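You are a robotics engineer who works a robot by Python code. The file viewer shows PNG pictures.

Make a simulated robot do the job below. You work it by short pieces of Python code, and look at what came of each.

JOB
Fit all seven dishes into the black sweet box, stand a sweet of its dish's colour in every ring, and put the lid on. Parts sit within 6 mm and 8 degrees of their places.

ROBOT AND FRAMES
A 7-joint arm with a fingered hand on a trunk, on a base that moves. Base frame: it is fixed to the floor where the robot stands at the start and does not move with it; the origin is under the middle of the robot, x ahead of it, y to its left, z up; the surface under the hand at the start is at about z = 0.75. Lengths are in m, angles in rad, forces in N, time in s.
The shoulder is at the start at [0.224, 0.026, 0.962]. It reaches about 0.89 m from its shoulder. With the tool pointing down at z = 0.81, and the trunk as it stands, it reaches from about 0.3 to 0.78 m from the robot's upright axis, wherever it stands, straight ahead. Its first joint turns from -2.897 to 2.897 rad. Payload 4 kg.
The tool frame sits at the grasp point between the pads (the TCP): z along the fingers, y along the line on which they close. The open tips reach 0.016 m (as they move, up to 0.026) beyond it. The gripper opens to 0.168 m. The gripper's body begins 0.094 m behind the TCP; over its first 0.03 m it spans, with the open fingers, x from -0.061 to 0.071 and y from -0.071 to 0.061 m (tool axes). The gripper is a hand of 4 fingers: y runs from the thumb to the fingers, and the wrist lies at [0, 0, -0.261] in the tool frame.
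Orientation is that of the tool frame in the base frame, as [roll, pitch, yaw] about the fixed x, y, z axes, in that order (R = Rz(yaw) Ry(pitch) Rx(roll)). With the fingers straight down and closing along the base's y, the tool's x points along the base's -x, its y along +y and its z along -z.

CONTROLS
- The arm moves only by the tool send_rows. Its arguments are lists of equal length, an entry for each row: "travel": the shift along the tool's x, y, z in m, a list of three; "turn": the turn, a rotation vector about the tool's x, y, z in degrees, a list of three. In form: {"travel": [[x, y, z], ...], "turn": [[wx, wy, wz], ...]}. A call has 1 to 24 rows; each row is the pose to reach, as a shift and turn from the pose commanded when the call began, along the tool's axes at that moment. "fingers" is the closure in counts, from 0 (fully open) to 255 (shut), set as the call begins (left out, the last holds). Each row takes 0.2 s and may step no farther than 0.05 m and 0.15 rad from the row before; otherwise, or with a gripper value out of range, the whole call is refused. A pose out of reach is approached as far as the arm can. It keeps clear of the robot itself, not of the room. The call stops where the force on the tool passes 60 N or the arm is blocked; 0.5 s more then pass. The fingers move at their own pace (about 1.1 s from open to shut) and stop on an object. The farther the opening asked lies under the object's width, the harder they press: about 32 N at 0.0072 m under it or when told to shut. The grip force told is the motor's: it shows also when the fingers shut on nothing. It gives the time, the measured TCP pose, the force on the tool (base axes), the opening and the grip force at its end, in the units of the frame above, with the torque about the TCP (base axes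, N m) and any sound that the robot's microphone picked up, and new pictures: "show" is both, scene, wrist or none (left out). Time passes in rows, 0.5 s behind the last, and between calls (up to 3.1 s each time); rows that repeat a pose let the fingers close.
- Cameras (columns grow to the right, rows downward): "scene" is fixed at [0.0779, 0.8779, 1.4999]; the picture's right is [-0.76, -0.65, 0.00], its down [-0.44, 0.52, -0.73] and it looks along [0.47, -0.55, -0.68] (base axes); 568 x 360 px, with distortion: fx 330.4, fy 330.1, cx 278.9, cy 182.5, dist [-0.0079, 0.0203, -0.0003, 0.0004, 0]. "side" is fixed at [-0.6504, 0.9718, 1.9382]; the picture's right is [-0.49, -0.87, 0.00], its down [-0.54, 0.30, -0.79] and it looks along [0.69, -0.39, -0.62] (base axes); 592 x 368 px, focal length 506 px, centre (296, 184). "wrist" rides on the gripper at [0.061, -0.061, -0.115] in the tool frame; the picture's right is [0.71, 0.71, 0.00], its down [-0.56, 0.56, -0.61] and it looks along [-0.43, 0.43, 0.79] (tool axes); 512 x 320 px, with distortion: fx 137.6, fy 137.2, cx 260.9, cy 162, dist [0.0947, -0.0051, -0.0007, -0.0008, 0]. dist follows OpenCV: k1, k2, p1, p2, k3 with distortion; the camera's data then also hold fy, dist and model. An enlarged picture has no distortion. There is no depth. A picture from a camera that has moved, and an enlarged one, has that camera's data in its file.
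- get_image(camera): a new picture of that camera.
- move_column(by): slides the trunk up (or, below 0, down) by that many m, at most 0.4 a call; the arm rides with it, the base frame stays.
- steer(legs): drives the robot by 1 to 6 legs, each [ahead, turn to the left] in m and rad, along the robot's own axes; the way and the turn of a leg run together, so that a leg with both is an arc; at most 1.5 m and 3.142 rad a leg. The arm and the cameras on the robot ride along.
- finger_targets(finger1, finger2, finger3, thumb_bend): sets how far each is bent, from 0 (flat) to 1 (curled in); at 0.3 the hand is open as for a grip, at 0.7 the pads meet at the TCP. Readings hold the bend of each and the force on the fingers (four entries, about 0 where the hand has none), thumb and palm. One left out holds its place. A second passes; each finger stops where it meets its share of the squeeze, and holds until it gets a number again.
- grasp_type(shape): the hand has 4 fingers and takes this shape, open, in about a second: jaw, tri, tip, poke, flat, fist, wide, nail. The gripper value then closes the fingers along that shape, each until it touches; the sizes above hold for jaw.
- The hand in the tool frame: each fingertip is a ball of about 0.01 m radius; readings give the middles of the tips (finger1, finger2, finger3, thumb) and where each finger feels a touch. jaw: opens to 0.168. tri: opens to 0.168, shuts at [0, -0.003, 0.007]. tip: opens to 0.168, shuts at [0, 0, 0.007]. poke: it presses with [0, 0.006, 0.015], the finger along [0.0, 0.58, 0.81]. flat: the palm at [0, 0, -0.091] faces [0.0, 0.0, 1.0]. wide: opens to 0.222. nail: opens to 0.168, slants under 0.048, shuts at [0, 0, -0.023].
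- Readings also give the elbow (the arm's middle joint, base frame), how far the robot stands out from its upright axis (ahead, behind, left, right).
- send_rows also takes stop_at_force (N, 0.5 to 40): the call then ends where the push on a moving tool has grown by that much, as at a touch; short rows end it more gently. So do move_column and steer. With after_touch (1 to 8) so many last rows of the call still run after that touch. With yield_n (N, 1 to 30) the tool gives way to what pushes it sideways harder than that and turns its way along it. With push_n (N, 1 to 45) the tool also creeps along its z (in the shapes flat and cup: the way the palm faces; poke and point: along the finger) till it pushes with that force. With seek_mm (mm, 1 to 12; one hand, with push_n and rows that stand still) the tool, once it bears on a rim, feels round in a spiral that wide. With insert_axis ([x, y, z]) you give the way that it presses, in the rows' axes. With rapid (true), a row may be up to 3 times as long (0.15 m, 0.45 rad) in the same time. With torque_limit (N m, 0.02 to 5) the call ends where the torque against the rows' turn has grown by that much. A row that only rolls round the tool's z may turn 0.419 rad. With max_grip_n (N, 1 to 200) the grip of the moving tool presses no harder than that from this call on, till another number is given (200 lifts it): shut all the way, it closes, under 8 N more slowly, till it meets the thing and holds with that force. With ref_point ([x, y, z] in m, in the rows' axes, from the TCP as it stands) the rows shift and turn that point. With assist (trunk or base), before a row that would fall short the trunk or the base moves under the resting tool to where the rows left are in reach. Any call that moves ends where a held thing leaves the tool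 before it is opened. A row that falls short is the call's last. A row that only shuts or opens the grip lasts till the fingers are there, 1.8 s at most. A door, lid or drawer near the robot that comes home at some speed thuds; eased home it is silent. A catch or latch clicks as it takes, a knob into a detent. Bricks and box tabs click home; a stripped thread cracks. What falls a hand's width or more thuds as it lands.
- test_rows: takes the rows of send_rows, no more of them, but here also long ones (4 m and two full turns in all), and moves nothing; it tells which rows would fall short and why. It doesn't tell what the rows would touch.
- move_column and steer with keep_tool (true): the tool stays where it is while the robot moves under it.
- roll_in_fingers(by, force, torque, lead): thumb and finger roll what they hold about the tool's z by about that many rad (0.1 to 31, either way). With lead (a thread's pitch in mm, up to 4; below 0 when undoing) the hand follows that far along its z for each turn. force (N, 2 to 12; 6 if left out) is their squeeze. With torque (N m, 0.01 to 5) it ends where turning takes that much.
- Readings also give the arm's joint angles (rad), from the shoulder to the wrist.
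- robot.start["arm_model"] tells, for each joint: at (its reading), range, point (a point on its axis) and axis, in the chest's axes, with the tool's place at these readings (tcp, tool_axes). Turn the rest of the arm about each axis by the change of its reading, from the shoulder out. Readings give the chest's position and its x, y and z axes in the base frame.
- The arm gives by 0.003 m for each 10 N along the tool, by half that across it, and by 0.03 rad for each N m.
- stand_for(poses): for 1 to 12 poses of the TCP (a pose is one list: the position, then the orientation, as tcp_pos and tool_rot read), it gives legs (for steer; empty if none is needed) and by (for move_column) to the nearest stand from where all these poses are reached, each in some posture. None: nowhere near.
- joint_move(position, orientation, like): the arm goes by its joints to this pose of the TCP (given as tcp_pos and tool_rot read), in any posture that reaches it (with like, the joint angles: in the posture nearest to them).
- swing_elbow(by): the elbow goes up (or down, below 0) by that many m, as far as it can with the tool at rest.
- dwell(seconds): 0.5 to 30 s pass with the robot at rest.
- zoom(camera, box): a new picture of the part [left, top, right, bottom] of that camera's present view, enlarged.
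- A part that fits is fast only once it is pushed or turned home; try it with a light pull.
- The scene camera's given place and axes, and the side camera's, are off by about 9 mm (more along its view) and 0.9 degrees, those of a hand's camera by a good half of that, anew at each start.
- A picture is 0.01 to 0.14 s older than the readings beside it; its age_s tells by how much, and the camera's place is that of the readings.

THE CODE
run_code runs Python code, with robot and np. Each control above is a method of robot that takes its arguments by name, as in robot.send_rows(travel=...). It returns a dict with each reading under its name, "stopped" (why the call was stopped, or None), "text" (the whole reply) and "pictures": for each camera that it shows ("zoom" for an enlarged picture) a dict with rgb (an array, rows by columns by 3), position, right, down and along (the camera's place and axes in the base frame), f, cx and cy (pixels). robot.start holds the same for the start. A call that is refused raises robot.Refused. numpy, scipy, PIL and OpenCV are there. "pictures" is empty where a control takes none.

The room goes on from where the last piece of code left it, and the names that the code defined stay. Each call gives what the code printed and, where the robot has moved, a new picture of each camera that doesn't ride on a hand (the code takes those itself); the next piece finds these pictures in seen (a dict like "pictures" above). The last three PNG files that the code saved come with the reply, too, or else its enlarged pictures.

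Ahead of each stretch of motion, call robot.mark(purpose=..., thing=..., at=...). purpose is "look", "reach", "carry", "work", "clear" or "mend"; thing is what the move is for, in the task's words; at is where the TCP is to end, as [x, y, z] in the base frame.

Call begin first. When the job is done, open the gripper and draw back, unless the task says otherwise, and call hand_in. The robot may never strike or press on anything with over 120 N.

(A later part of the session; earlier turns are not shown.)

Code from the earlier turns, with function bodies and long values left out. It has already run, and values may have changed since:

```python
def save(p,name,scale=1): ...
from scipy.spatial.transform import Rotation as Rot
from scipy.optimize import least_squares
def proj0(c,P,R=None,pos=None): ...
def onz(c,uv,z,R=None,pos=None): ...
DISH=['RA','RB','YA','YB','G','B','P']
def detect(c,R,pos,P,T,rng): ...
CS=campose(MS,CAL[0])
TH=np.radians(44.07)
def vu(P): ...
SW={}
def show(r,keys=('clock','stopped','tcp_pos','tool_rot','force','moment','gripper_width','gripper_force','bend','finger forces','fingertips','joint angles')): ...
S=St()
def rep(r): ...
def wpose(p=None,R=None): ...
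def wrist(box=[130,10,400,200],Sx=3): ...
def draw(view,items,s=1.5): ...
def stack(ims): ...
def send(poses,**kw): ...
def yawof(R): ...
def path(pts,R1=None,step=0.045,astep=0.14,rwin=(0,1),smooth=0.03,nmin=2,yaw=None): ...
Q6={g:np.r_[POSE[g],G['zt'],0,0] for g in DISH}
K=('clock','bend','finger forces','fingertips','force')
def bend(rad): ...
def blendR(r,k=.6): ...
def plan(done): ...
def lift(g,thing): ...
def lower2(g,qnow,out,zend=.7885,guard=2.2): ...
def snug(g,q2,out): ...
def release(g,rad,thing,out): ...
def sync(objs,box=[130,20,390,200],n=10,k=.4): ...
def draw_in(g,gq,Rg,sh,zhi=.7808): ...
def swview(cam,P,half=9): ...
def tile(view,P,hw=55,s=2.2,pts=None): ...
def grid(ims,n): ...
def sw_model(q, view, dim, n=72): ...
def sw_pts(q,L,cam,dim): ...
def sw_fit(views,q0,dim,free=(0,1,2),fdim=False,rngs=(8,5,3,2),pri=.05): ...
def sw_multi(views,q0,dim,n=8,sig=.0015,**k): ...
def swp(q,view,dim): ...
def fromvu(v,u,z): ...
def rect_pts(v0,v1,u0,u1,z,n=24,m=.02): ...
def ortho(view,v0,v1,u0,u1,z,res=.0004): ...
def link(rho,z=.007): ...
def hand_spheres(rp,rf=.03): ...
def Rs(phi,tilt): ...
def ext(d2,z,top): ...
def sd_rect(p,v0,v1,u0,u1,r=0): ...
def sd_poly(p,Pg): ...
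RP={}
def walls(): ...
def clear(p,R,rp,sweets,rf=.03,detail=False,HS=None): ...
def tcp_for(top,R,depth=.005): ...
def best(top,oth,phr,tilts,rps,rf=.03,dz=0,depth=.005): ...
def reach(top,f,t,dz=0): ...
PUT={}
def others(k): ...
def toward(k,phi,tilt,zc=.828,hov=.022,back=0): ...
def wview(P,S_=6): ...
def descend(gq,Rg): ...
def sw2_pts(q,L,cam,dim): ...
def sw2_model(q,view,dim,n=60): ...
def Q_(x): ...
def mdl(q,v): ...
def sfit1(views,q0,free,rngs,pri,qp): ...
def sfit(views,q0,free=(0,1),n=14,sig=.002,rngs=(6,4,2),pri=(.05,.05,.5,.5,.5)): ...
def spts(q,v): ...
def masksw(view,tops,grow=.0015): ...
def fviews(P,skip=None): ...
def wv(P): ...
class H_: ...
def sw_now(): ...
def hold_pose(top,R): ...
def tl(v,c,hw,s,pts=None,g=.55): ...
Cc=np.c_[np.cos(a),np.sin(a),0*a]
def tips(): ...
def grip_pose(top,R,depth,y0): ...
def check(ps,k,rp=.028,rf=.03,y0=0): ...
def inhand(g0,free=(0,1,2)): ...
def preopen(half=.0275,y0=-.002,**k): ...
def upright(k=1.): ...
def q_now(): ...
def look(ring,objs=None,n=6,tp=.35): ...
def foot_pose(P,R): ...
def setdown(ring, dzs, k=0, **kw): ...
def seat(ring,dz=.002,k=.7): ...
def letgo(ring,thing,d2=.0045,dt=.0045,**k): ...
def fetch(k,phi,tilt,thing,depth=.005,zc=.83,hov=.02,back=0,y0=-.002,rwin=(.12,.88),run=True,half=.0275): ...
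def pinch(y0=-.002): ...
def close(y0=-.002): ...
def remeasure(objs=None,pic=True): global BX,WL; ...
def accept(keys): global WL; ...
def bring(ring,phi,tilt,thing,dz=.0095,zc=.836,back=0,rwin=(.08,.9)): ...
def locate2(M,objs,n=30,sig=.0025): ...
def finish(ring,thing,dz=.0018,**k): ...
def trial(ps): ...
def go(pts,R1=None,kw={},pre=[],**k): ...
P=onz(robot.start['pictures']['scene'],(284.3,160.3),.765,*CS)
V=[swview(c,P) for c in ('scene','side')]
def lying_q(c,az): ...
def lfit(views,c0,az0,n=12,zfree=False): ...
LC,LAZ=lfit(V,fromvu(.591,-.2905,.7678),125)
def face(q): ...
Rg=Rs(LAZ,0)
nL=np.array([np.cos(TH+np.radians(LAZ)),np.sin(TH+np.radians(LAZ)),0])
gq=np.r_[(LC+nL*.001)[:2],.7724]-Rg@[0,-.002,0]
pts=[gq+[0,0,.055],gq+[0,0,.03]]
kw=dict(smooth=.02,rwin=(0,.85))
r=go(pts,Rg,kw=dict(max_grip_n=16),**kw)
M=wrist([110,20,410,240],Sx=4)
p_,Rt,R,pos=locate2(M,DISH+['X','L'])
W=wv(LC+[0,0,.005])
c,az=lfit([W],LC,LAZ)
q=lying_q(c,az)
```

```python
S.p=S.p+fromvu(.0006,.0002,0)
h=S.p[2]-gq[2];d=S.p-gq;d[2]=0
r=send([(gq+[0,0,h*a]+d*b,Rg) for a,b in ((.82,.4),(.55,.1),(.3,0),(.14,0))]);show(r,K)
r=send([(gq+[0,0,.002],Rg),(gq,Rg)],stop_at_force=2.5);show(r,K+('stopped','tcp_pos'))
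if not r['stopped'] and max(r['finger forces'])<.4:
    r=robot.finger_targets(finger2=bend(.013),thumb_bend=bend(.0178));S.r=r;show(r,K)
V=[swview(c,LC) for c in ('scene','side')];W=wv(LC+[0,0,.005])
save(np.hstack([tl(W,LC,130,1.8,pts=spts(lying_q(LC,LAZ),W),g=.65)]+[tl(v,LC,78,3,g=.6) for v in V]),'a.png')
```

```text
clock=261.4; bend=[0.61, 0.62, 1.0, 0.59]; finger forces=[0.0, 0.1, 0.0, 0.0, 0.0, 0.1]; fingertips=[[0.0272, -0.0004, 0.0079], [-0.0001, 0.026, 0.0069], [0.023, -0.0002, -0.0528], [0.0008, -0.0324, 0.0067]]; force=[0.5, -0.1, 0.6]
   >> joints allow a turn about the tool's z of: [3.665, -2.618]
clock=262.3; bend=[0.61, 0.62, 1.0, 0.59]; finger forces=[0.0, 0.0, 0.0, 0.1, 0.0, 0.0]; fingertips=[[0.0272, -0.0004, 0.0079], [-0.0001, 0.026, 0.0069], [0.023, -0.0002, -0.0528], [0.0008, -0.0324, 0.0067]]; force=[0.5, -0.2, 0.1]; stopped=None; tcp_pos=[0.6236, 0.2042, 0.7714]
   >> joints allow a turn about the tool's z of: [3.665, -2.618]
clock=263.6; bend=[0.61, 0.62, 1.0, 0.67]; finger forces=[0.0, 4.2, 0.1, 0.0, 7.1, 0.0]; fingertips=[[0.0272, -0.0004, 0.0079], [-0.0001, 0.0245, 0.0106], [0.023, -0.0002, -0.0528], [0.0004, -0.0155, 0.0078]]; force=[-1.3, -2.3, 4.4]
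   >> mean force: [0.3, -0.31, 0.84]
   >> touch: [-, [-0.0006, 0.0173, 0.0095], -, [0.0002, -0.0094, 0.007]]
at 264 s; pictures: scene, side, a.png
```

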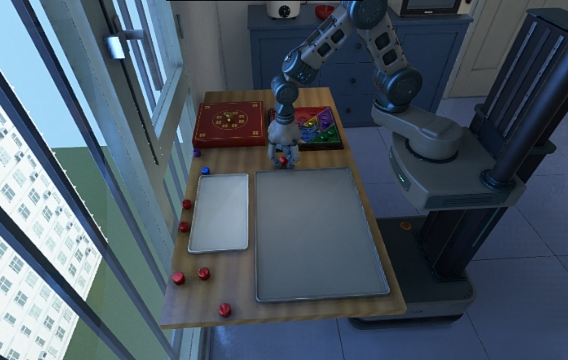

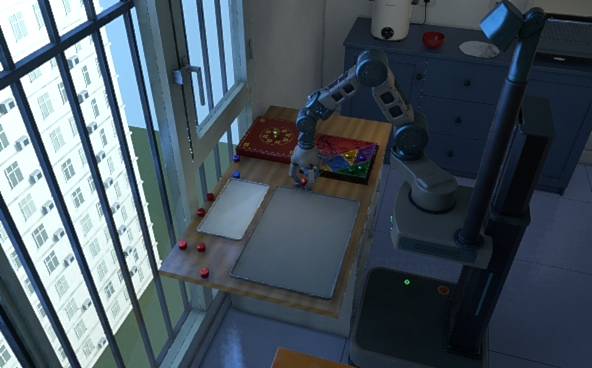

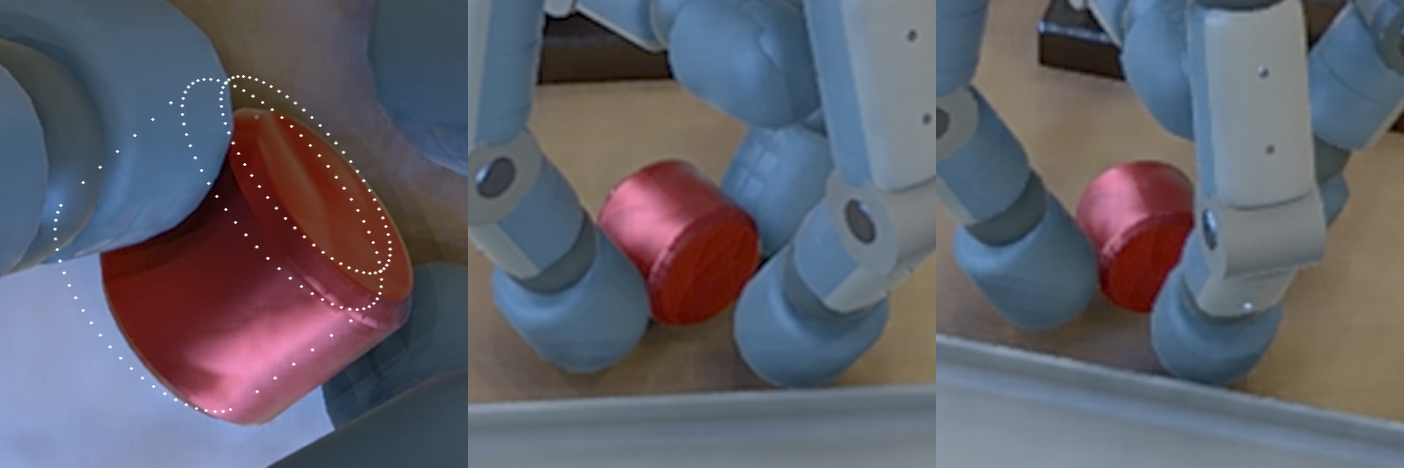

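```python
H_.c=np.array([-.001,.0045,.0066])
Rp=Rs(80,52);ZT=.7571;cz=ZT+.0162
ph=fromvu(.58,-.15,cz-.0014+.005)-Rp@H_.c
pts=[S.p+[0,0,.028],np.r_[ph[:2],S.p[2]+.034],ph];kw=dict(smooth=.02,rwin=(.1,.85))
check(path(pts,Rp,**kw),'r5',.02,.028,.0045)
robot.mark(purpose='mend',thing='fallen red sweet',at=(ph-[0,0,.004]).tolist())
r=go(pts,Rp,**kw);rep(r)
cw=S.p+S.R@H_.c+[0,0,.0014];nw=S.R[:,0]
qs=np.r_[cw+nw*.01,(np.cross([0,0,1],nw)/np.linalg.norm(np.cross([0,0,1],nw))*np.arccos(nw[2]))[:2]]
V=fviews(cw+[0,0,.01]);q=sfit(V,qs,free=(0,1,2,3,4),n=16,sig=.002,pri=(.05,.05,.3,.3,.3))
save(np.hstack([tl(v,cw,90,3.5,pts=np.vstack([spts(q,v),face(q)]),g=.6) for v in V]),'a.png')
```

```text
least clearance 11.4 mm btray 0 row 0 of 12
clock=266.4; stopped=None; tcp_pos=[0.5201, 0.2867, 0.781]; tool_rot=[-3.138, -0.9, 2.159]; force=[0.4, -0.4, -0.1]; moment=[-0.01, -0.02, 0.05]; gripper_width=0.0172; gripper_force=5.1; bend=[0.61, 0.61, 1.0, 0.66]; finger forces=[0.0, 5.3, 0.1, 0.0, 5.3, 0.0]; fingertips=[[0.0272, -0.0004, 0.0079], [0.0005, 0.0264, 0.0122], [0.023, -0.0002, -0.0528], [0.0006, -0.0148, 0.0057]]; joint angles=[0.944, -0.705, 0.768, 2.157, -0.92, 0.183, 0.136]
   >> touch: [-, [-0.0001, 0.0184, 0.01], -, [0.0, -0.008, 0.0076]]
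   >> joints allow a turn about the tool's z of: [3.142, -4.189]
  reading-tracked mm [ 0.2039 -2.6186 -0.7514] deg [-0.4311 -0.1361 -0.2067] trunk [-0.507, 0.083]
  sweet vu [ 580.7 -149.4  779.2] moved [-0.3 -5.5 -7. ] tilt [-40.  11.] score [19. 11.] [29, 28, 27, 26]
at 266 s; pictures: scene, side, a.png
```

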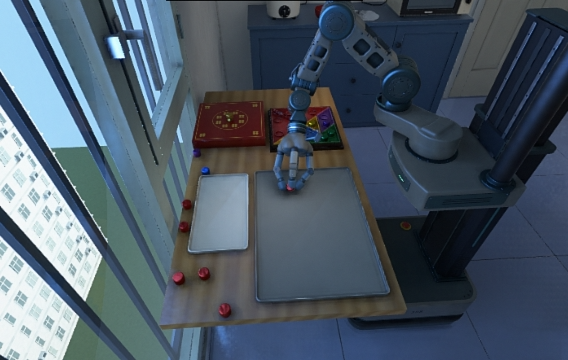

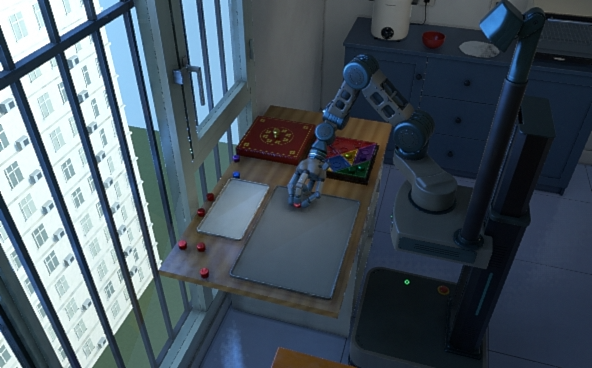

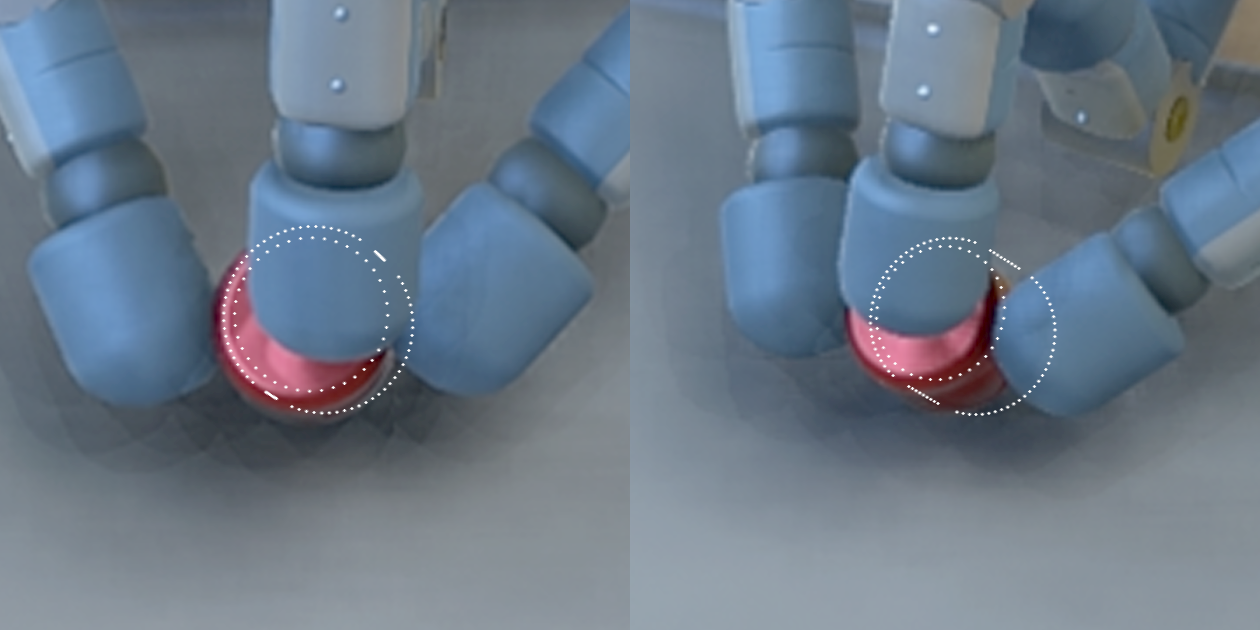

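```python
pz=S.p[2];z0=S.r['tcp_pos'][2]
r=send([(S.p-[0,0,z],S.R) for z in (.002,.004,.0055,.007)],stop_at_force=2);show(r,K+('stopped','tcp_pos','moment'))
if r['stopped']: S.p[2]=max(S.p[2],pz+r['tcp_pos'][2]-z0)
V=fviews(cw+[0,0,.005]);W=wv(cw)
save(np.hstack([tl(v,cw-[0,0,.005],90,2.6,g=.6) for v in V]+[tl(W,cw-[0,0,.005],130,1.8,g=.6)]),'a.png')
```

```text
clock=267.7; bend=[0.61, 0.61, 1.0, 0.66]; finger forces=[0.0, 5.4, 0.1, 0.1, 5.4, 0.0]; fingertips=[[0.0272, -0.0004, 0.0079], [0.0005, 0.0264, 0.0122], [0.023, -0.0002, -0.0528], [0.0004, -0.0138, 0.0064]]; force=[-0.1, 0.3, 0.8]; stopped=stopped in row 4: the force on the tool changed by as much as was asked; the commanded pose now lies on the row's line, as far along as the tool got; tcp_pos=[0.5209, 0.2883, 0.7776]; moment=[-0.01, -0.01, -0.02]
   >> touch: [-, [0.0001, 0.0189, 0.0099], -, [-0.0004, -0.0078, 0.0066]]
   >> joints allow a turn about the tool's z of: [3.142, -4.189]
   >> stopped in row 4: the force on the tool changed by as much as was asked; the commanded pose now lies on the row's line, as far along as the tool got
at 268 s; pictures: scene, side, a.png
```

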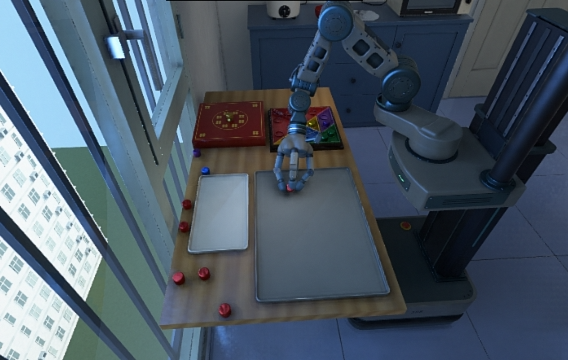

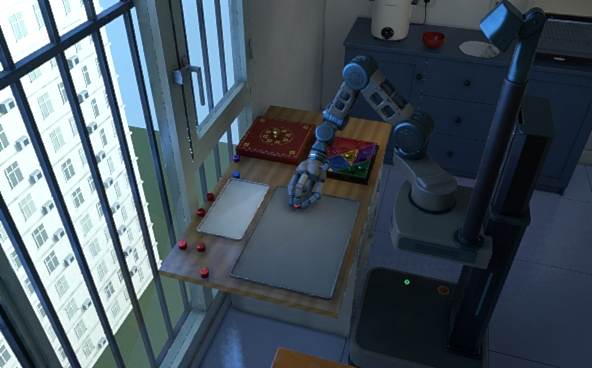

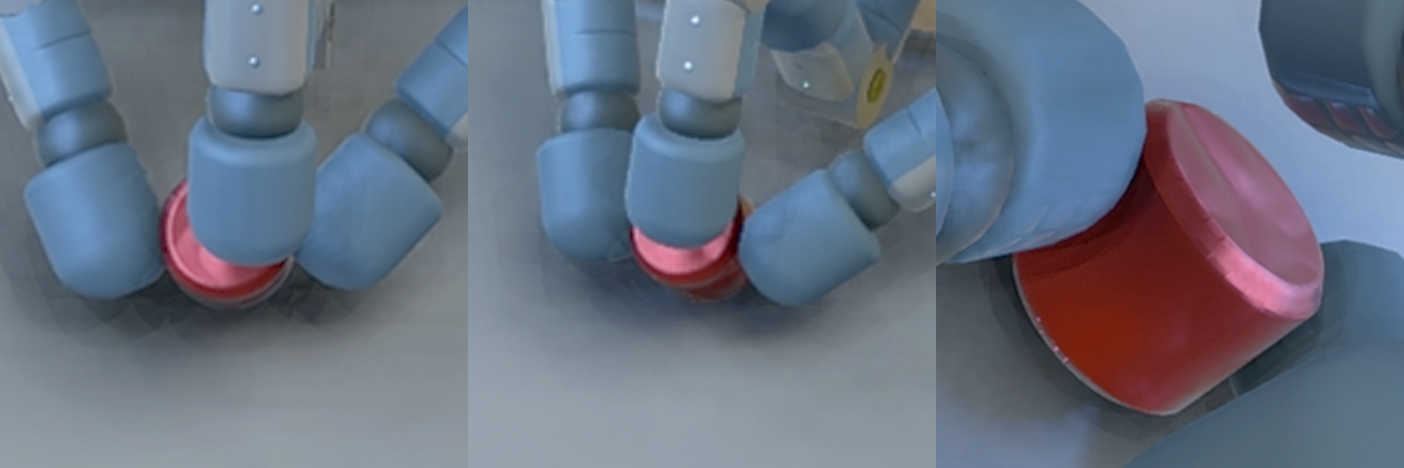

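```python
r=robot.finger_targets(finger2=bend(.031),thumb_bend=bend(.025));S.r=r;show(r,K)
g0=np.r_[(cw-.009*Rs(80,0)[:,0])[:2],ZT+.0203]
V=fviews(g0);W=wv(g0);q=sfit([W],g0,free=(0,1,2),n=24,sig=.003,pri=(.05,.05,.3,1,1))
save(np.hstack([tl(v,g0-[0,0,.01],90,2.6,pts=face(q),g=.6) for v in V]+[tl(W,g0-[0,0,.005],130,1.8,pts=spts(q,W),g=.6)]),'a.png')
```

```text
clock=268.9; bend=[0.61, 0.57, 1.0, 0.62]; finger forces=[0.0, 0.0, 0.0, 0.0, 0.0, 0.0]; fingertips=[[0.0272, -0.0004, 0.0079], [-0.0004, 0.0361, 0.0095], [0.023, -0.0002, -0.0528], [-0.0004, -0.0266, 0.0067]]; force=[-0.6, -0.7, 0.7]
   >> mean force: [-0.15, 0.05, -0.1]
  sweet vu [ 582.4 -158.5  770.1] moved [ 3.9  0.4 -7.3] tilt [0. 0.] score [38.] [35, 34, 32, 28]
at 269 s; pictures: scene, side, a.png
```

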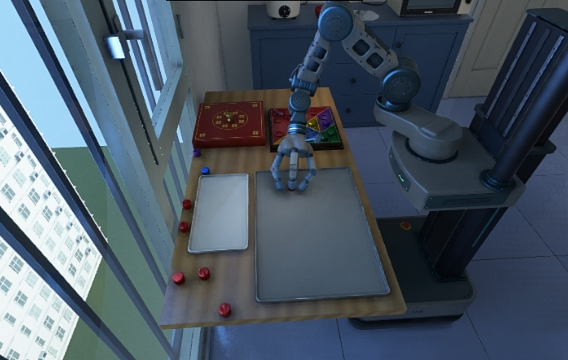

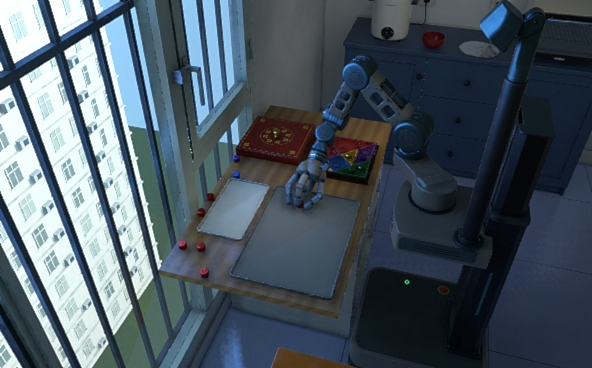

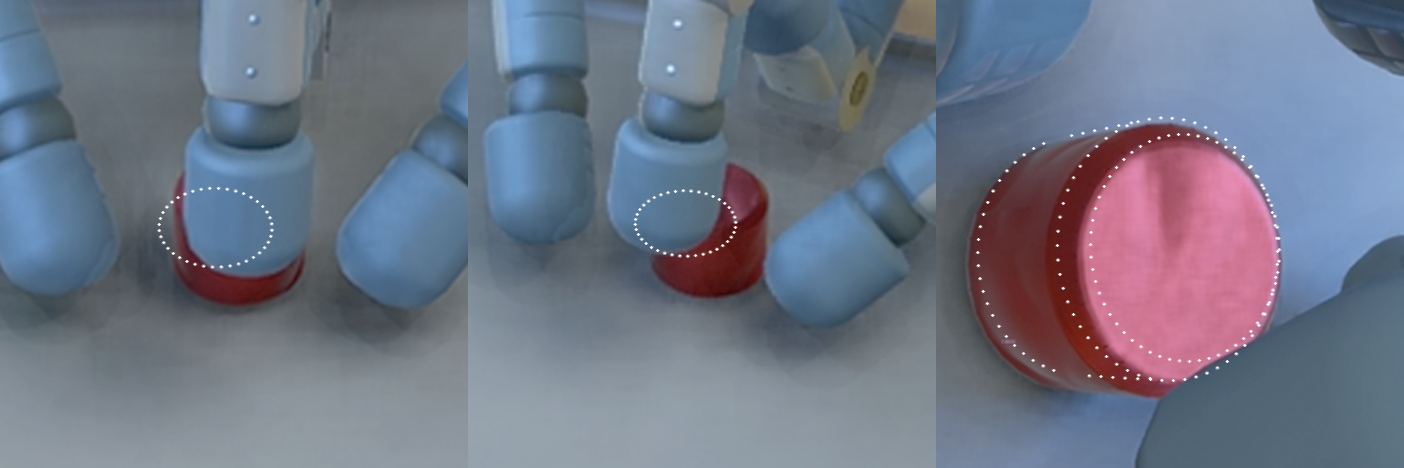

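```python
g1=fromvu(.578,-.159,ZT+.0203)
qw=sfit([W],g1,free=(0,1,2),n=30,sig=.003,pri=(.05,.05,.6,1,1))
qf=sfit(V,np.r_[qw[:2],g1[2]],free=(0,1),n=16,sig=.002)
save(np.hstack([tl(v,g0-[0,0,.01],90,2.6,pts=spts(qf,v),g=.6) for v in V]+[tl(W,g0-[0,0,.005],130,1.8,pts=spts(qw,W),g=.6)]),'a.png')
```

```text
sweet vu [ 579.3 -161.3  775.1] moved [ 1.3 -2.3 -2.3] tilt [0. 0.] score [81.] [80, 67, 48, 48]
  sweet vu [ 577.2 -162.   777.4] moved [-2.  -0.7  0. ] tilt [0. 0.] score [34. 27.] [60, 60, 60, 60]
at 269 s; pictures: a.png
```

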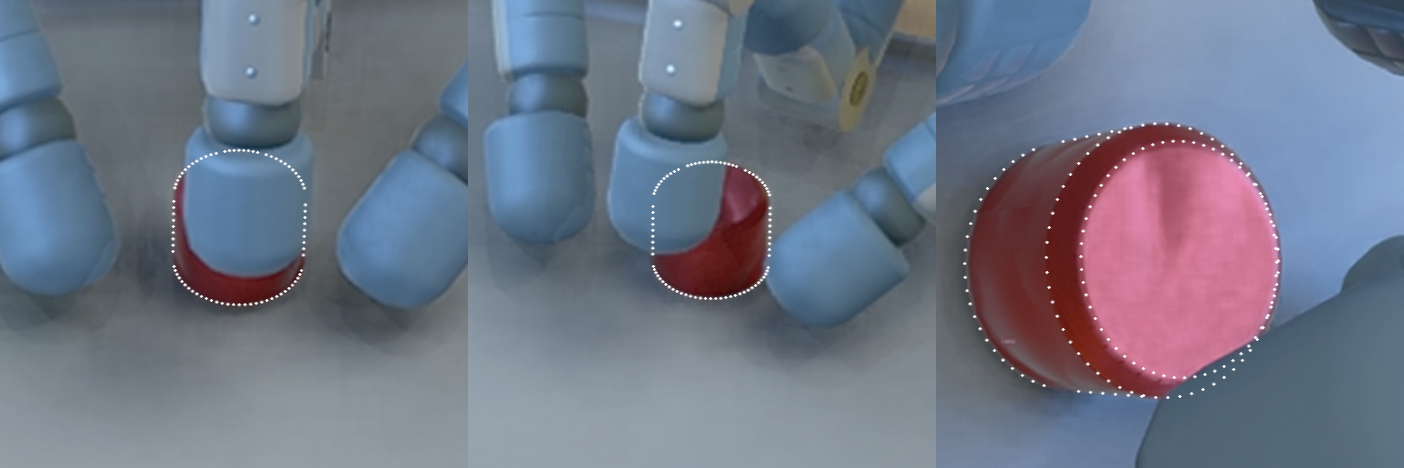

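```python
S.p=S.p+(qf[:3]-qw[:3])*[1,1,.6]
SW['r5']=qf[:3].copy();H_.k='r5';H_.depth=.008;H_.Rg=Rs(76,30)
gq=grip_pose(SW['r5'],H_.Rg,H_.depth,.001)
ps=path([(S.p+gq)/2+[0,0,.002],gq],H_.Rg,smooth=.004,nmin=4);check(ps,'r5',.031,.028,.005);print(len(ps),vu(gq-S.p)*1000)
robot.mark(purpose='mend',thing='fallen red sweet',at=gq.tolist())
r=send(ps);show(r,K)
def close(y0=-.002,tt=.0175):
    k=H_.k;r=robot.finger_targets(finger2=bend(.015+y0),thumb_bend=bend(tt-y0));S.r=r
    for i in range(2):
        if min(r['finger forces'][1],r['finger forces'][4])>2.8: break
        show(r,('clock','finger forces','fingertips'));r=send([(S.p,S.R)]*2)
    show(r,K+('tcp_pos',))
    rp,yy=tips();g0=SW[k]+S.R@[0,yy-y0,0];H_.yy=yy
    W=wv(g0);q=sfit([W],g0,free=(0,1,2,3,4),n=24,sig=.002,pri=(.05,.05,.7,.4,.4));H_.t=S.R.T@(q[:3]-S.p);print('  in hand',(H_.t*1000).round(1))
    H_.n=S.R.T@Rot.from_rotvec([q[3],q[4],0]).apply([0,0,1]);S.p[2]-=q[2]-g0[2]
    V=fviews(g0);c=g0-[0,0,.008]
    save(np.hstack([tl(W,c,130,1.8,pts=spts(q,W),g=.65)]+[tl(v,c,78,3,pts=Cc*.0114+np.r_[q[:2],g0[2]],g=.6) for v in V]),'a.png')
    return min(r['finger forces'][1],r['finger forces'][4])>2.5
ok=close(.001);print(ok)
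```

```text
least clearance 8.1 mm table 1 row 3 of 4
4 [  2.6776 -10.7087  -4.2969]
clock=270.2; bend=[0.61, 0.59, 1.0, 0.62]; finger forces=[0.1, 0.0, 0.0, 0.0, 0.0, 0.0]; fingertips=[[0.0272, -0.0004, 0.0079], [-0.0004, 0.0336, 0.007], [0.023, -0.0002, -0.0528], [-0.0004, -0.0266, 0.0067]]; force=[1.1, 0.7, 1.3]
   >> joints allow a turn about the tool's z of: [2.967, -3.665]
clock=271.5; finger forces=[0.1, 4.9, 0.0, 0.1, 1.3, 0.1]; fingertips=[[0.0272, -0.0004, 0.0079], [0.0001, 0.0255, 0.0099], [0.023, -0.0002, -0.0528], [0.0008, -0.0186, 0.0067]]
   >> mean force: [0.6, 0.35, 1.85]
   >> touch: [-, [-0.0044, 0.025, 0.0184], -, [0.0018, -0.0107, 0.0083]]
clock=272.6; finger forces=[0.1, 6.3, 0.0, 0.1, 1.8, 0.0]; fingertips=[[0.0272, -0.0004, 0.0079], [0.0001, 0.0255, 0.0099], [0.023, -0.0002, -0.0528], [-0.0003, -0.0182, 0.006]]
   >> mean force: [1.0, 0.09, 4.16]
   >> touch: [-, [-0.0039, 0.0233, 0.018], -, [0.0007, -0.0096, 0.0069]]
   >> joints allow a turn about the tool's z of: [2.967, -3.665]
clock=273.6; bend=[0.61, 0.62, 1.0, 0.66]; finger forces=[0.1, 4.5, 0.0, 0.0, 0.9, 0.0]; fingertips=[[0.0272, -0.0004, 0.0079], [0.0005, 0.0237, 0.0097], [0.023, -0.0002, -0.0528], [0.0007, -0.0191, 0.0075]]; force=[1.7, 0.5, 3.7]; tcp_pos=[0.5298, 0.2824, 0.7734]
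   >> mean force: [0.93, 0.2, 4.12]
   >> touch: [-, [-0.0048, 0.0238, 0.0185], -, [0.0008, -0.0111, 0.0075]]
   >> joints allow a turn about the tool's z of: [2.967, -3.665]
  sweet vu [ 581.1 -162.1  776. ] moved [ 2.6  0.1 -1.4] tilt [ 0.5 -0.9] score [74.] [73, 73, 69, 62]
  in hand [4.  4.8 1.6]
False
at 274 s; pictures: scene, side, a.png
```

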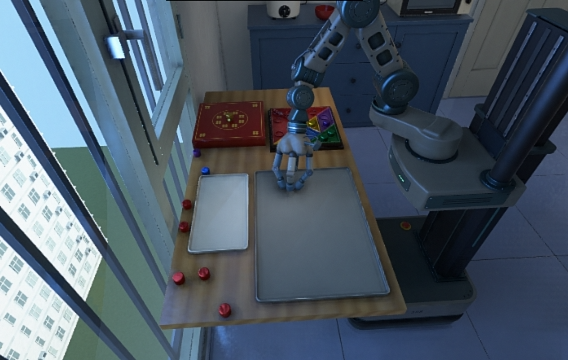

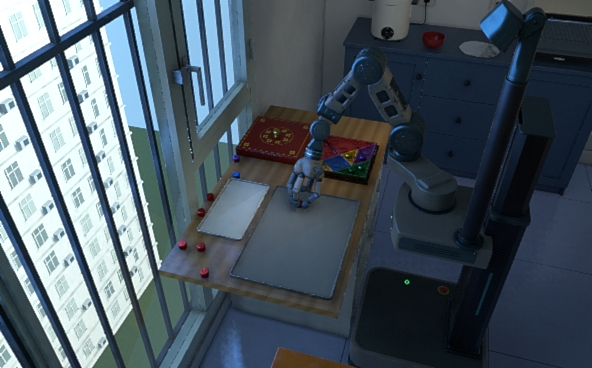

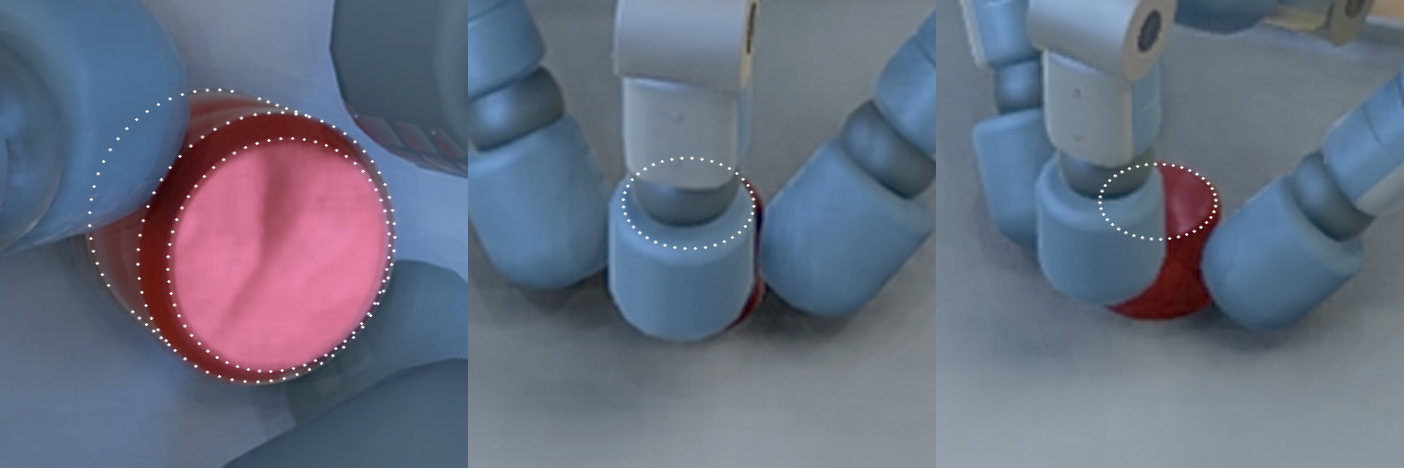

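```python
SW['r5']=np.r_[sw_now()[:2],SW['r5'][2]]
r=robot.finger_targets(finger2=bend(.029),thumb_bend=bend(.0265));S.r=r;show(r,('finger forces','fingertips'))
H_.depth=.0052;gq=grip_pose(SW['r5'],H_.Rg,H_.depth,0);print(vu(gq-S.p)*1000)
r=send([((S.p+gq)/2,H_.Rg),(gq,H_.Rg)]);show(r,K)
ok=close(0,.017);print(ok)
```

```text
finger forces=[0.0, 4.7, 0.0, 0.0, 0.0, 0.0]; fingertips=[[0.0272, -0.0004, 0.0079], [-0.0008, 0.0282, 0.0103], [0.023, -0.0002, -0.0528], [-0.0006, -0.0276, 0.0082]]
   >> mean force: [-0.46, -0.35, 3.47]
   >> touch: [-, [-0.0063, 0.0302, 0.0213], -, -]
[ 4.8392 -0.4241  1.4453]
clock=276.5; bend=[0.61, 0.59, 1.0, 0.62]; finger forces=[0.0, 0.4, 0.0, 0.0, 0.1, 0.0]; fingertips=[[0.0272, -0.0004, 0.0079], [0.0003, 0.0306, 0.0096], [0.023, -0.0002, -0.0528], [-0.0006, -0.0276, 0.0082]]; force=[-0.1, 0.0, -0.9]
   >> joints allow a turn about the tool's z of: [2.793, -3.665]
clock=277.7; bend=[0.61, 0.63, 1.0, 0.66]; finger forces=[0.0, 4.5, 0.0, 0.0, 4.6, 0.0]; fingertips=[[0.0272, -0.0004, 0.0079], [-0.0009, 0.023, 0.0095], [0.023, -0.0002, -0.0528], [-0.0003, -0.0183, 0.006]]; force=[1.0, -0.4, -0.1]; tcp_pos=[0.5339, 0.2842, 0.775]
   >> mean force: [-0.06, 0.13, 0.24]
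   >> touch: [-, [-0.001, 0.0155, 0.0077], -, [0.001, -0.0117, 0.0073]]
  sweet vu [ 585.2 -163.3  778.8] moved [ 1.8 -0.6  1.4] tilt [ 0.8 -0.5] score [75.] [75, 73, 73, 60]
  in hand [3.2 4.3 1.2]
True
at 278 s; pictures: scene, side, a.png
```

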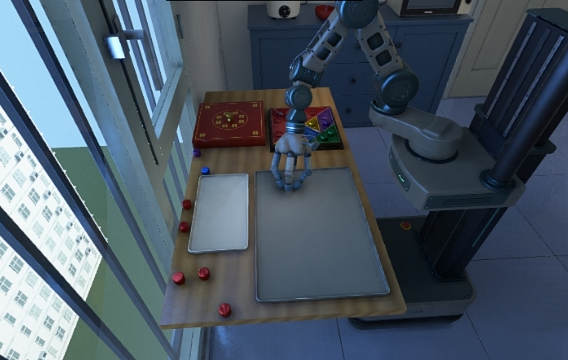

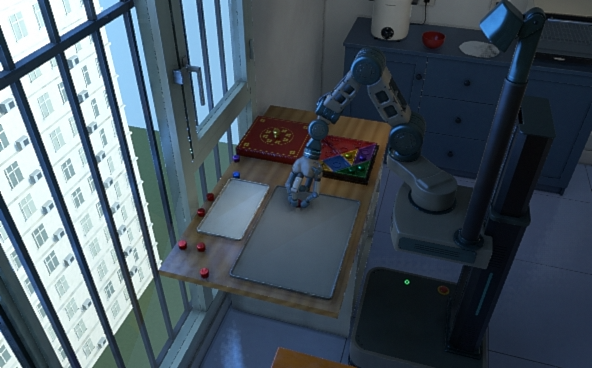

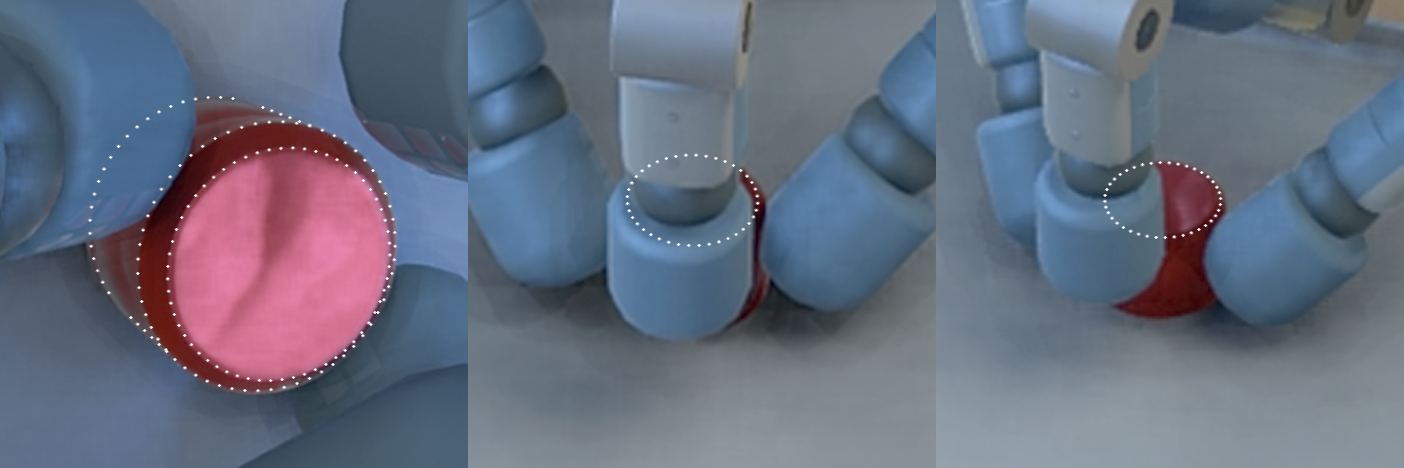

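```python
off=bring('RB2',72,30,'red sweet',dz=.0125,zc=.836)
```

```text
least clearance 4.0 mm walls 1 row 0 of 1
  least clearance 11.7 mm walls 1 row 13 of 14
clock=281.0; bend=[0.61, 0.62, 1.0, 0.66]; finger forces=[0.0, 4.3, 0.1, 0.1, 4.4, 0.1]; fingertips=[[0.0272, -0.0004, 0.0079], [0.0002, 0.024, 0.0087], [0.023, -0.0002, -0.0528], [0.0002, -0.0178, 0.0063]]; force=[-0.9, -0.8, 0.3]; stopped=None
   >> touch: [-, [-0.0007, 0.0166, 0.0083], -, [0.0011, -0.0101, 0.0074]]
   >> joints allow a turn about the tool's z of: [2.967, -3.665]
  reading-tracked mm [ 0.4  0.7 -2.6] [-0.19  0.2  -0.32]
  vision-tracked vu mm [ 2.4  2.2 -1.8] deg [ 0.44  0.52 -0.13] score [186, 185, 185, 124, 120, 116] of 305 334 tries 15
  sweet vu [ 552.3 -579.2  799.5] moved [ 1.3 -0.1  0.2] tilt [0.3 5.6] score [63.] [63, 63, 63, 54]
  foot off ring [ 2.4  1.8 10.8]
at 281 s; pictures: scene, side, a.png
```

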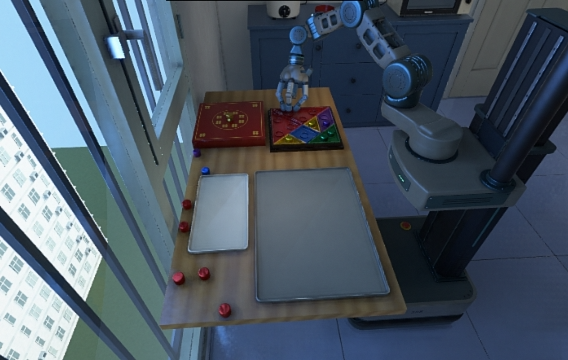

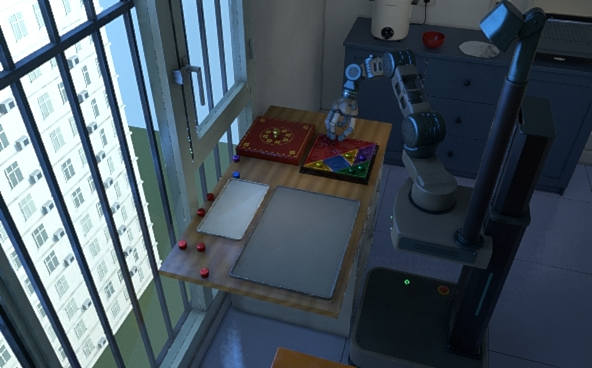

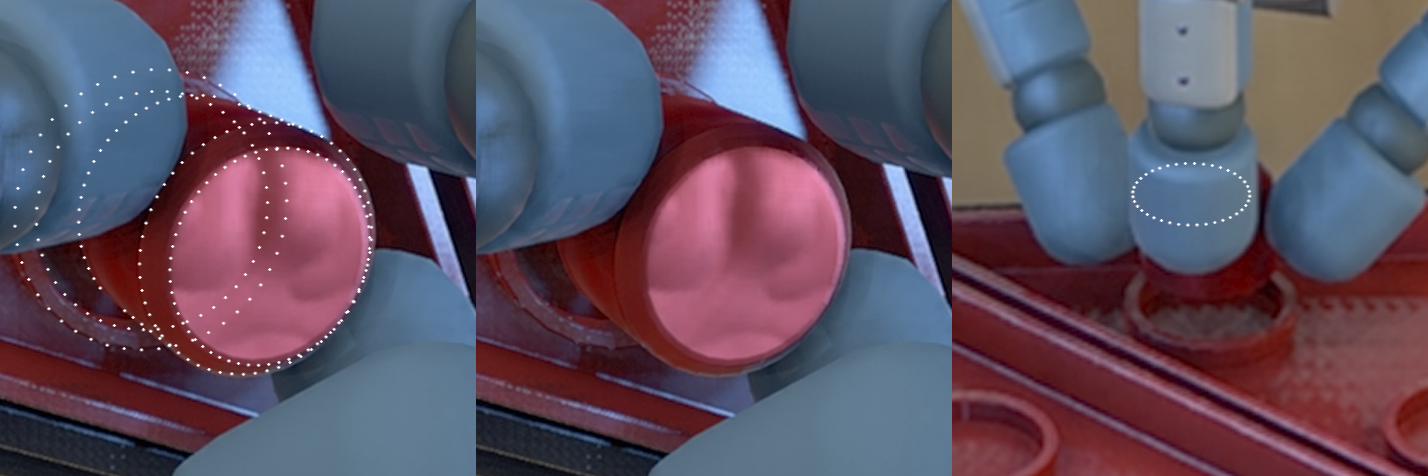

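```python
r=setdown('RB2',(.0098,.0085,.0076,.0072),k=.8)
off=look('RB2')
```

```text
clock=282.0; bend=[0.61, 0.62, 1.0, 0.66]; finger forces=[0.0, 4.4, 0.0, 0.1, 4.4, 0.1]; fingertips=[[0.0272, -0.0004, 0.0079], [0.0002, 0.024, 0.0087], [0.023, -0.0002, -0.0528], [0.0002, -0.0178, 0.0063]]; force=[0.5, 0.2, 0.2]; stopped=None; tcp_pos=[0.7931, -0.0446, 0.7949]
   >> touch: [-, [-0.0013, 0.0169, 0.0077], -, [0.0012, -0.0098, 0.0073]]
   >> joints allow a turn about the tool's z of: [3.142, -3.665]
  vision-tracked vu mm [ 0.4 -0.2  0.6] deg [-0.45 -0.5   0.06] score [180, 180, 179, 131, 131, 111] of 291 307 tries 11
  sweet vu [ 548.1 -581.1  797.8] moved [-0.6 -0.   1.3] tilt [-0.3 -0.1] score [63.] [63, 60, 60, 60]
  foot off ring [ 0.3 -0.3  9.1]
at 282 s; pictures: scene, side, a.png
```

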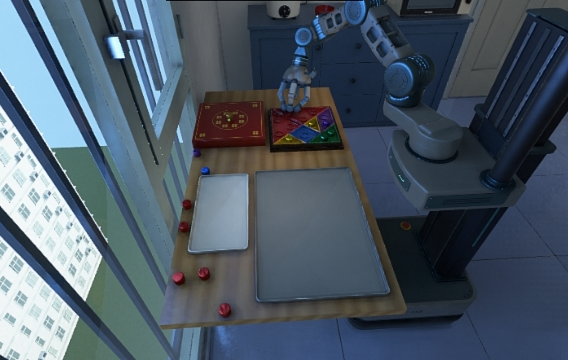

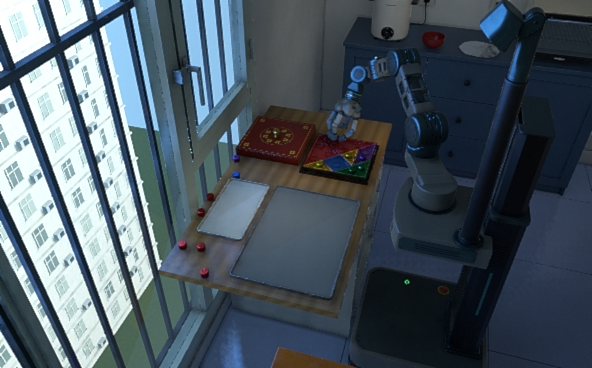

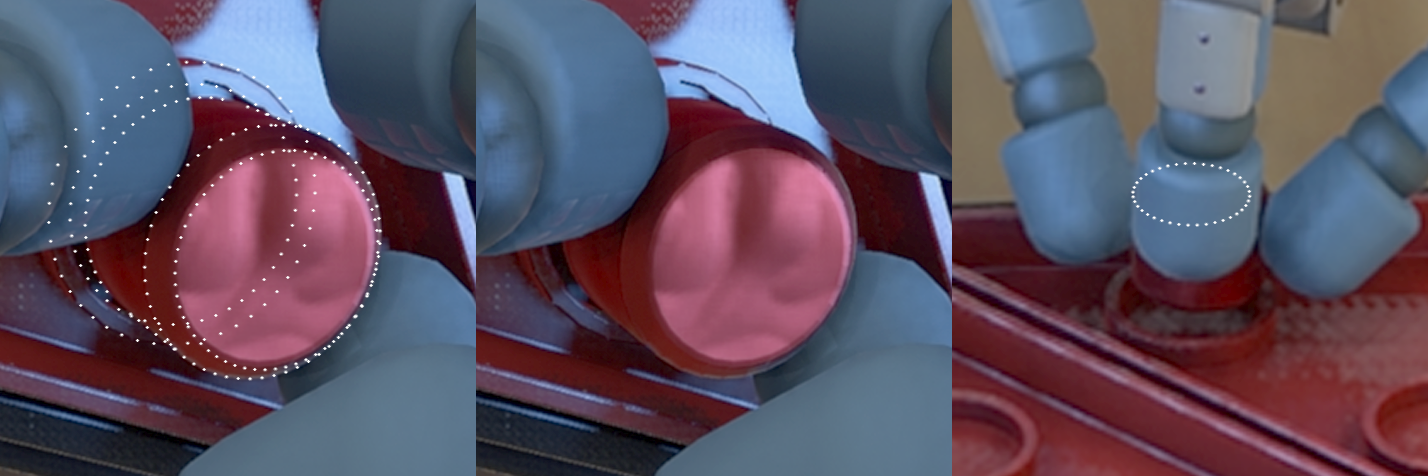

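```python
def footpic(ring):
    q=q_now();V=fviews(q[:3]);c=RP[ring]-[0,0,.012];ims=[]
    foot=Rot.from_rotvec([q[3],q[4],0]).apply(Cc*.0133-[0,0,.02])+q[:3]
    for v in V: ims.append(tl(v,c,45,7,pts=np.vstack([foot,Cc*.01716+np.r_[RP[ring][:2],.7738]]),g=.5))
    save(np.hstack(ims),'a.png')
footpic('RB2')
```

```text
at 282 s; pictures: a.png
```

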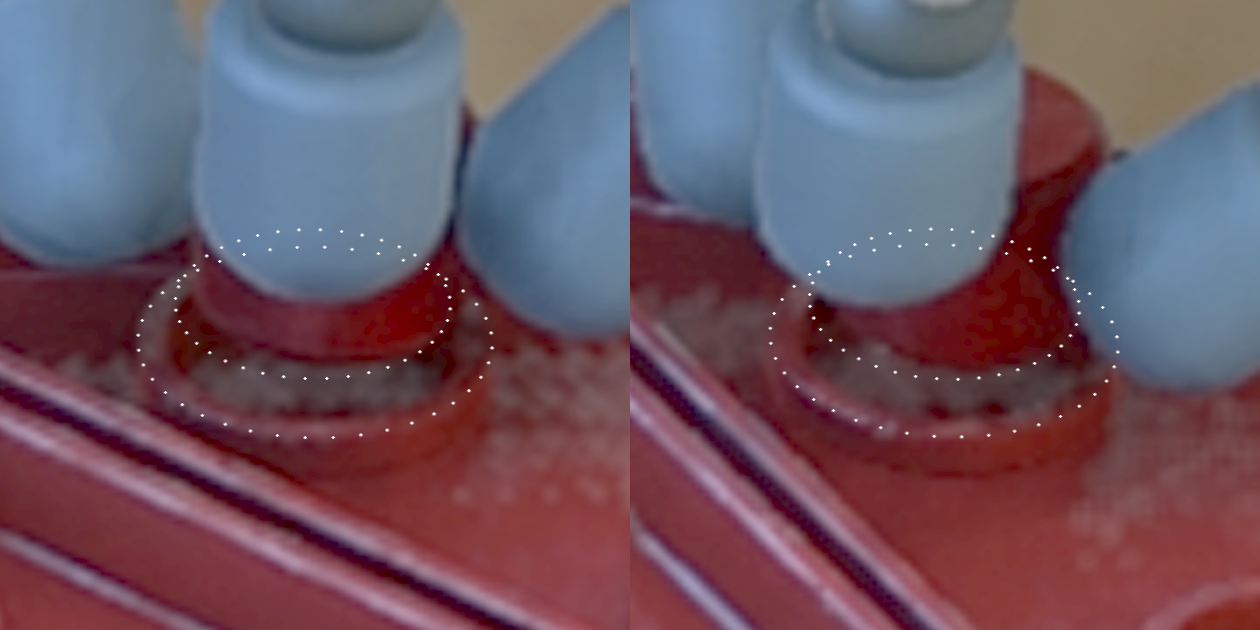

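```python
H_.t=H_.t+S.R.T@fromvu(-.0009,-.0004,0)
off=seat('RB2',.0025,k=0);footpic('RB2')
```

```text
clock=283.3; bend=[0.61, 0.62, 1.0, 0.66]; finger forces=[0.1, 4.5, 0.0, 0.1, 4.4, 0.1]; fingertips=[[0.0272, -0.0004, 0.0079], [0.0002, 0.024, 0.0087], [0.023, -0.0002, -0.0528], [0.0002, -0.0178, 0.0063]]; force=[-0.3, 0.1, -0.9]; stopped=None; tcp_pos=[0.7938, -0.0443, 0.7884]
   >> touch: [-, [-0.0006, 0.0175, 0.0084], -, [0.0014, -0.0106, 0.0072]]
   >> joints allow a turn about the tool's z of: [3.142, -3.665]
  vision-tracked vu mm [ 0.3 -0.3  1. ] deg [-0.02 -0.02 -0.03] score [168, 168, 168, 118, 112, 99] of 263 278 tries 15
  sweet vu [ 549.2 -580.8  791.9] moved [ 1.   0.4 -0.3] tilt [-0.2  0.1] score [66.] [66, 65, 65, 65]
  foot off ring [1.2 0.1 3.2]
at 283 s; pictures: scene, side, a.png
```

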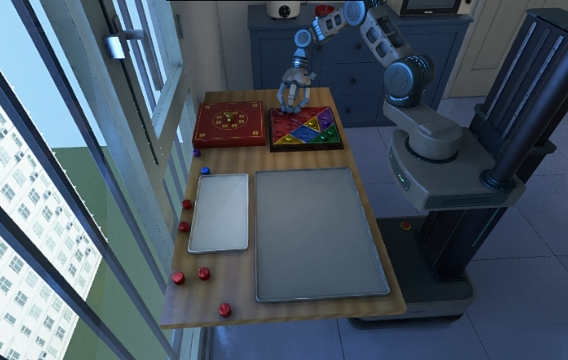

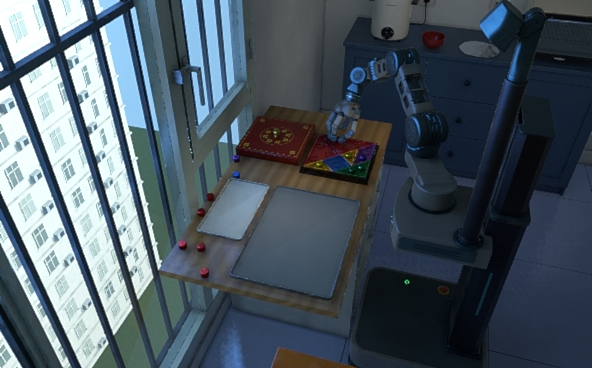

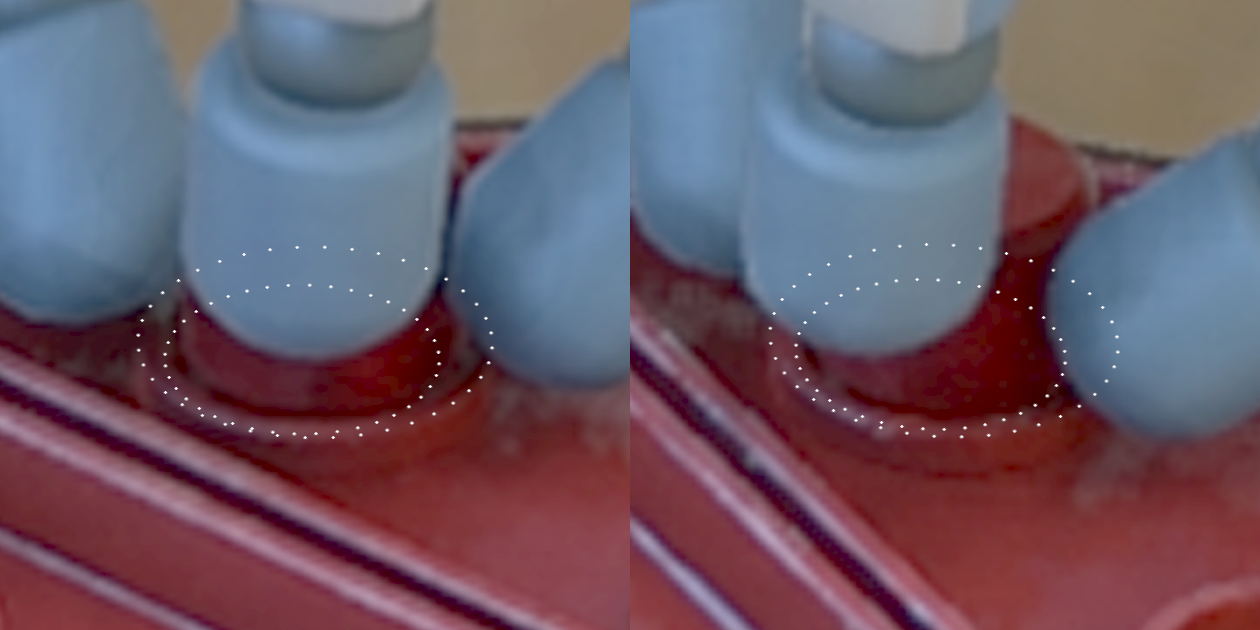

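```python
r=send([(S.p-[0,0,z],S.R) for z in (.001,.002)],stop_at_force=2.5);show(r,K+('stopped',))
letgo('RB2','red sweet',d2=.0045,dt=.005)
```

```text
clock=283.9; bend=[0.61, 0.62, 1.0, 0.66]; finger forces=[0.2, 4.4, 0.0, 0.0, 4.5, 0.0]; fingertips=[[0.0272, -0.0004, 0.0079], [0.0002, 0.024, 0.0087], [0.023, -0.0002, -0.0528], [0.0002, -0.0178, 0.0063]]; force=[-0.7, -0.4, -0.4]; stopped=None
   >> touch: [-, [-0.0011, 0.0172, 0.008], -, [0.0011, -0.01, 0.0065]]
   >> joints allow a turn about the tool's z of: [3.142, -3.665]
clock=285.2; bend=[0.61, 0.61, 1.0, 0.64]; finger forces=[0.1, 0.0, 0.1, 0.1, 0.0, 0.1]; fingertips=[[0.0272, -0.0004, 0.0079], [-0.0002, 0.0291, 0.0076], [0.023, -0.0002, -0.0528], [0.0003, -0.022, 0.0068]]; force=[-0.2, -0.1, -0.9]
   >> mean force: [-0.03, -0.36, 0.09]
  sweet vu [ 548.8 -580.8  788.8] moved [ 0.9  0.  -0.9] tilt [-0.7  0.8] score [76.] [75, 72, 71, 64]
  off ring [0.9 0.  0.1]
at 285 s; pictures: scene, side, a.png
```

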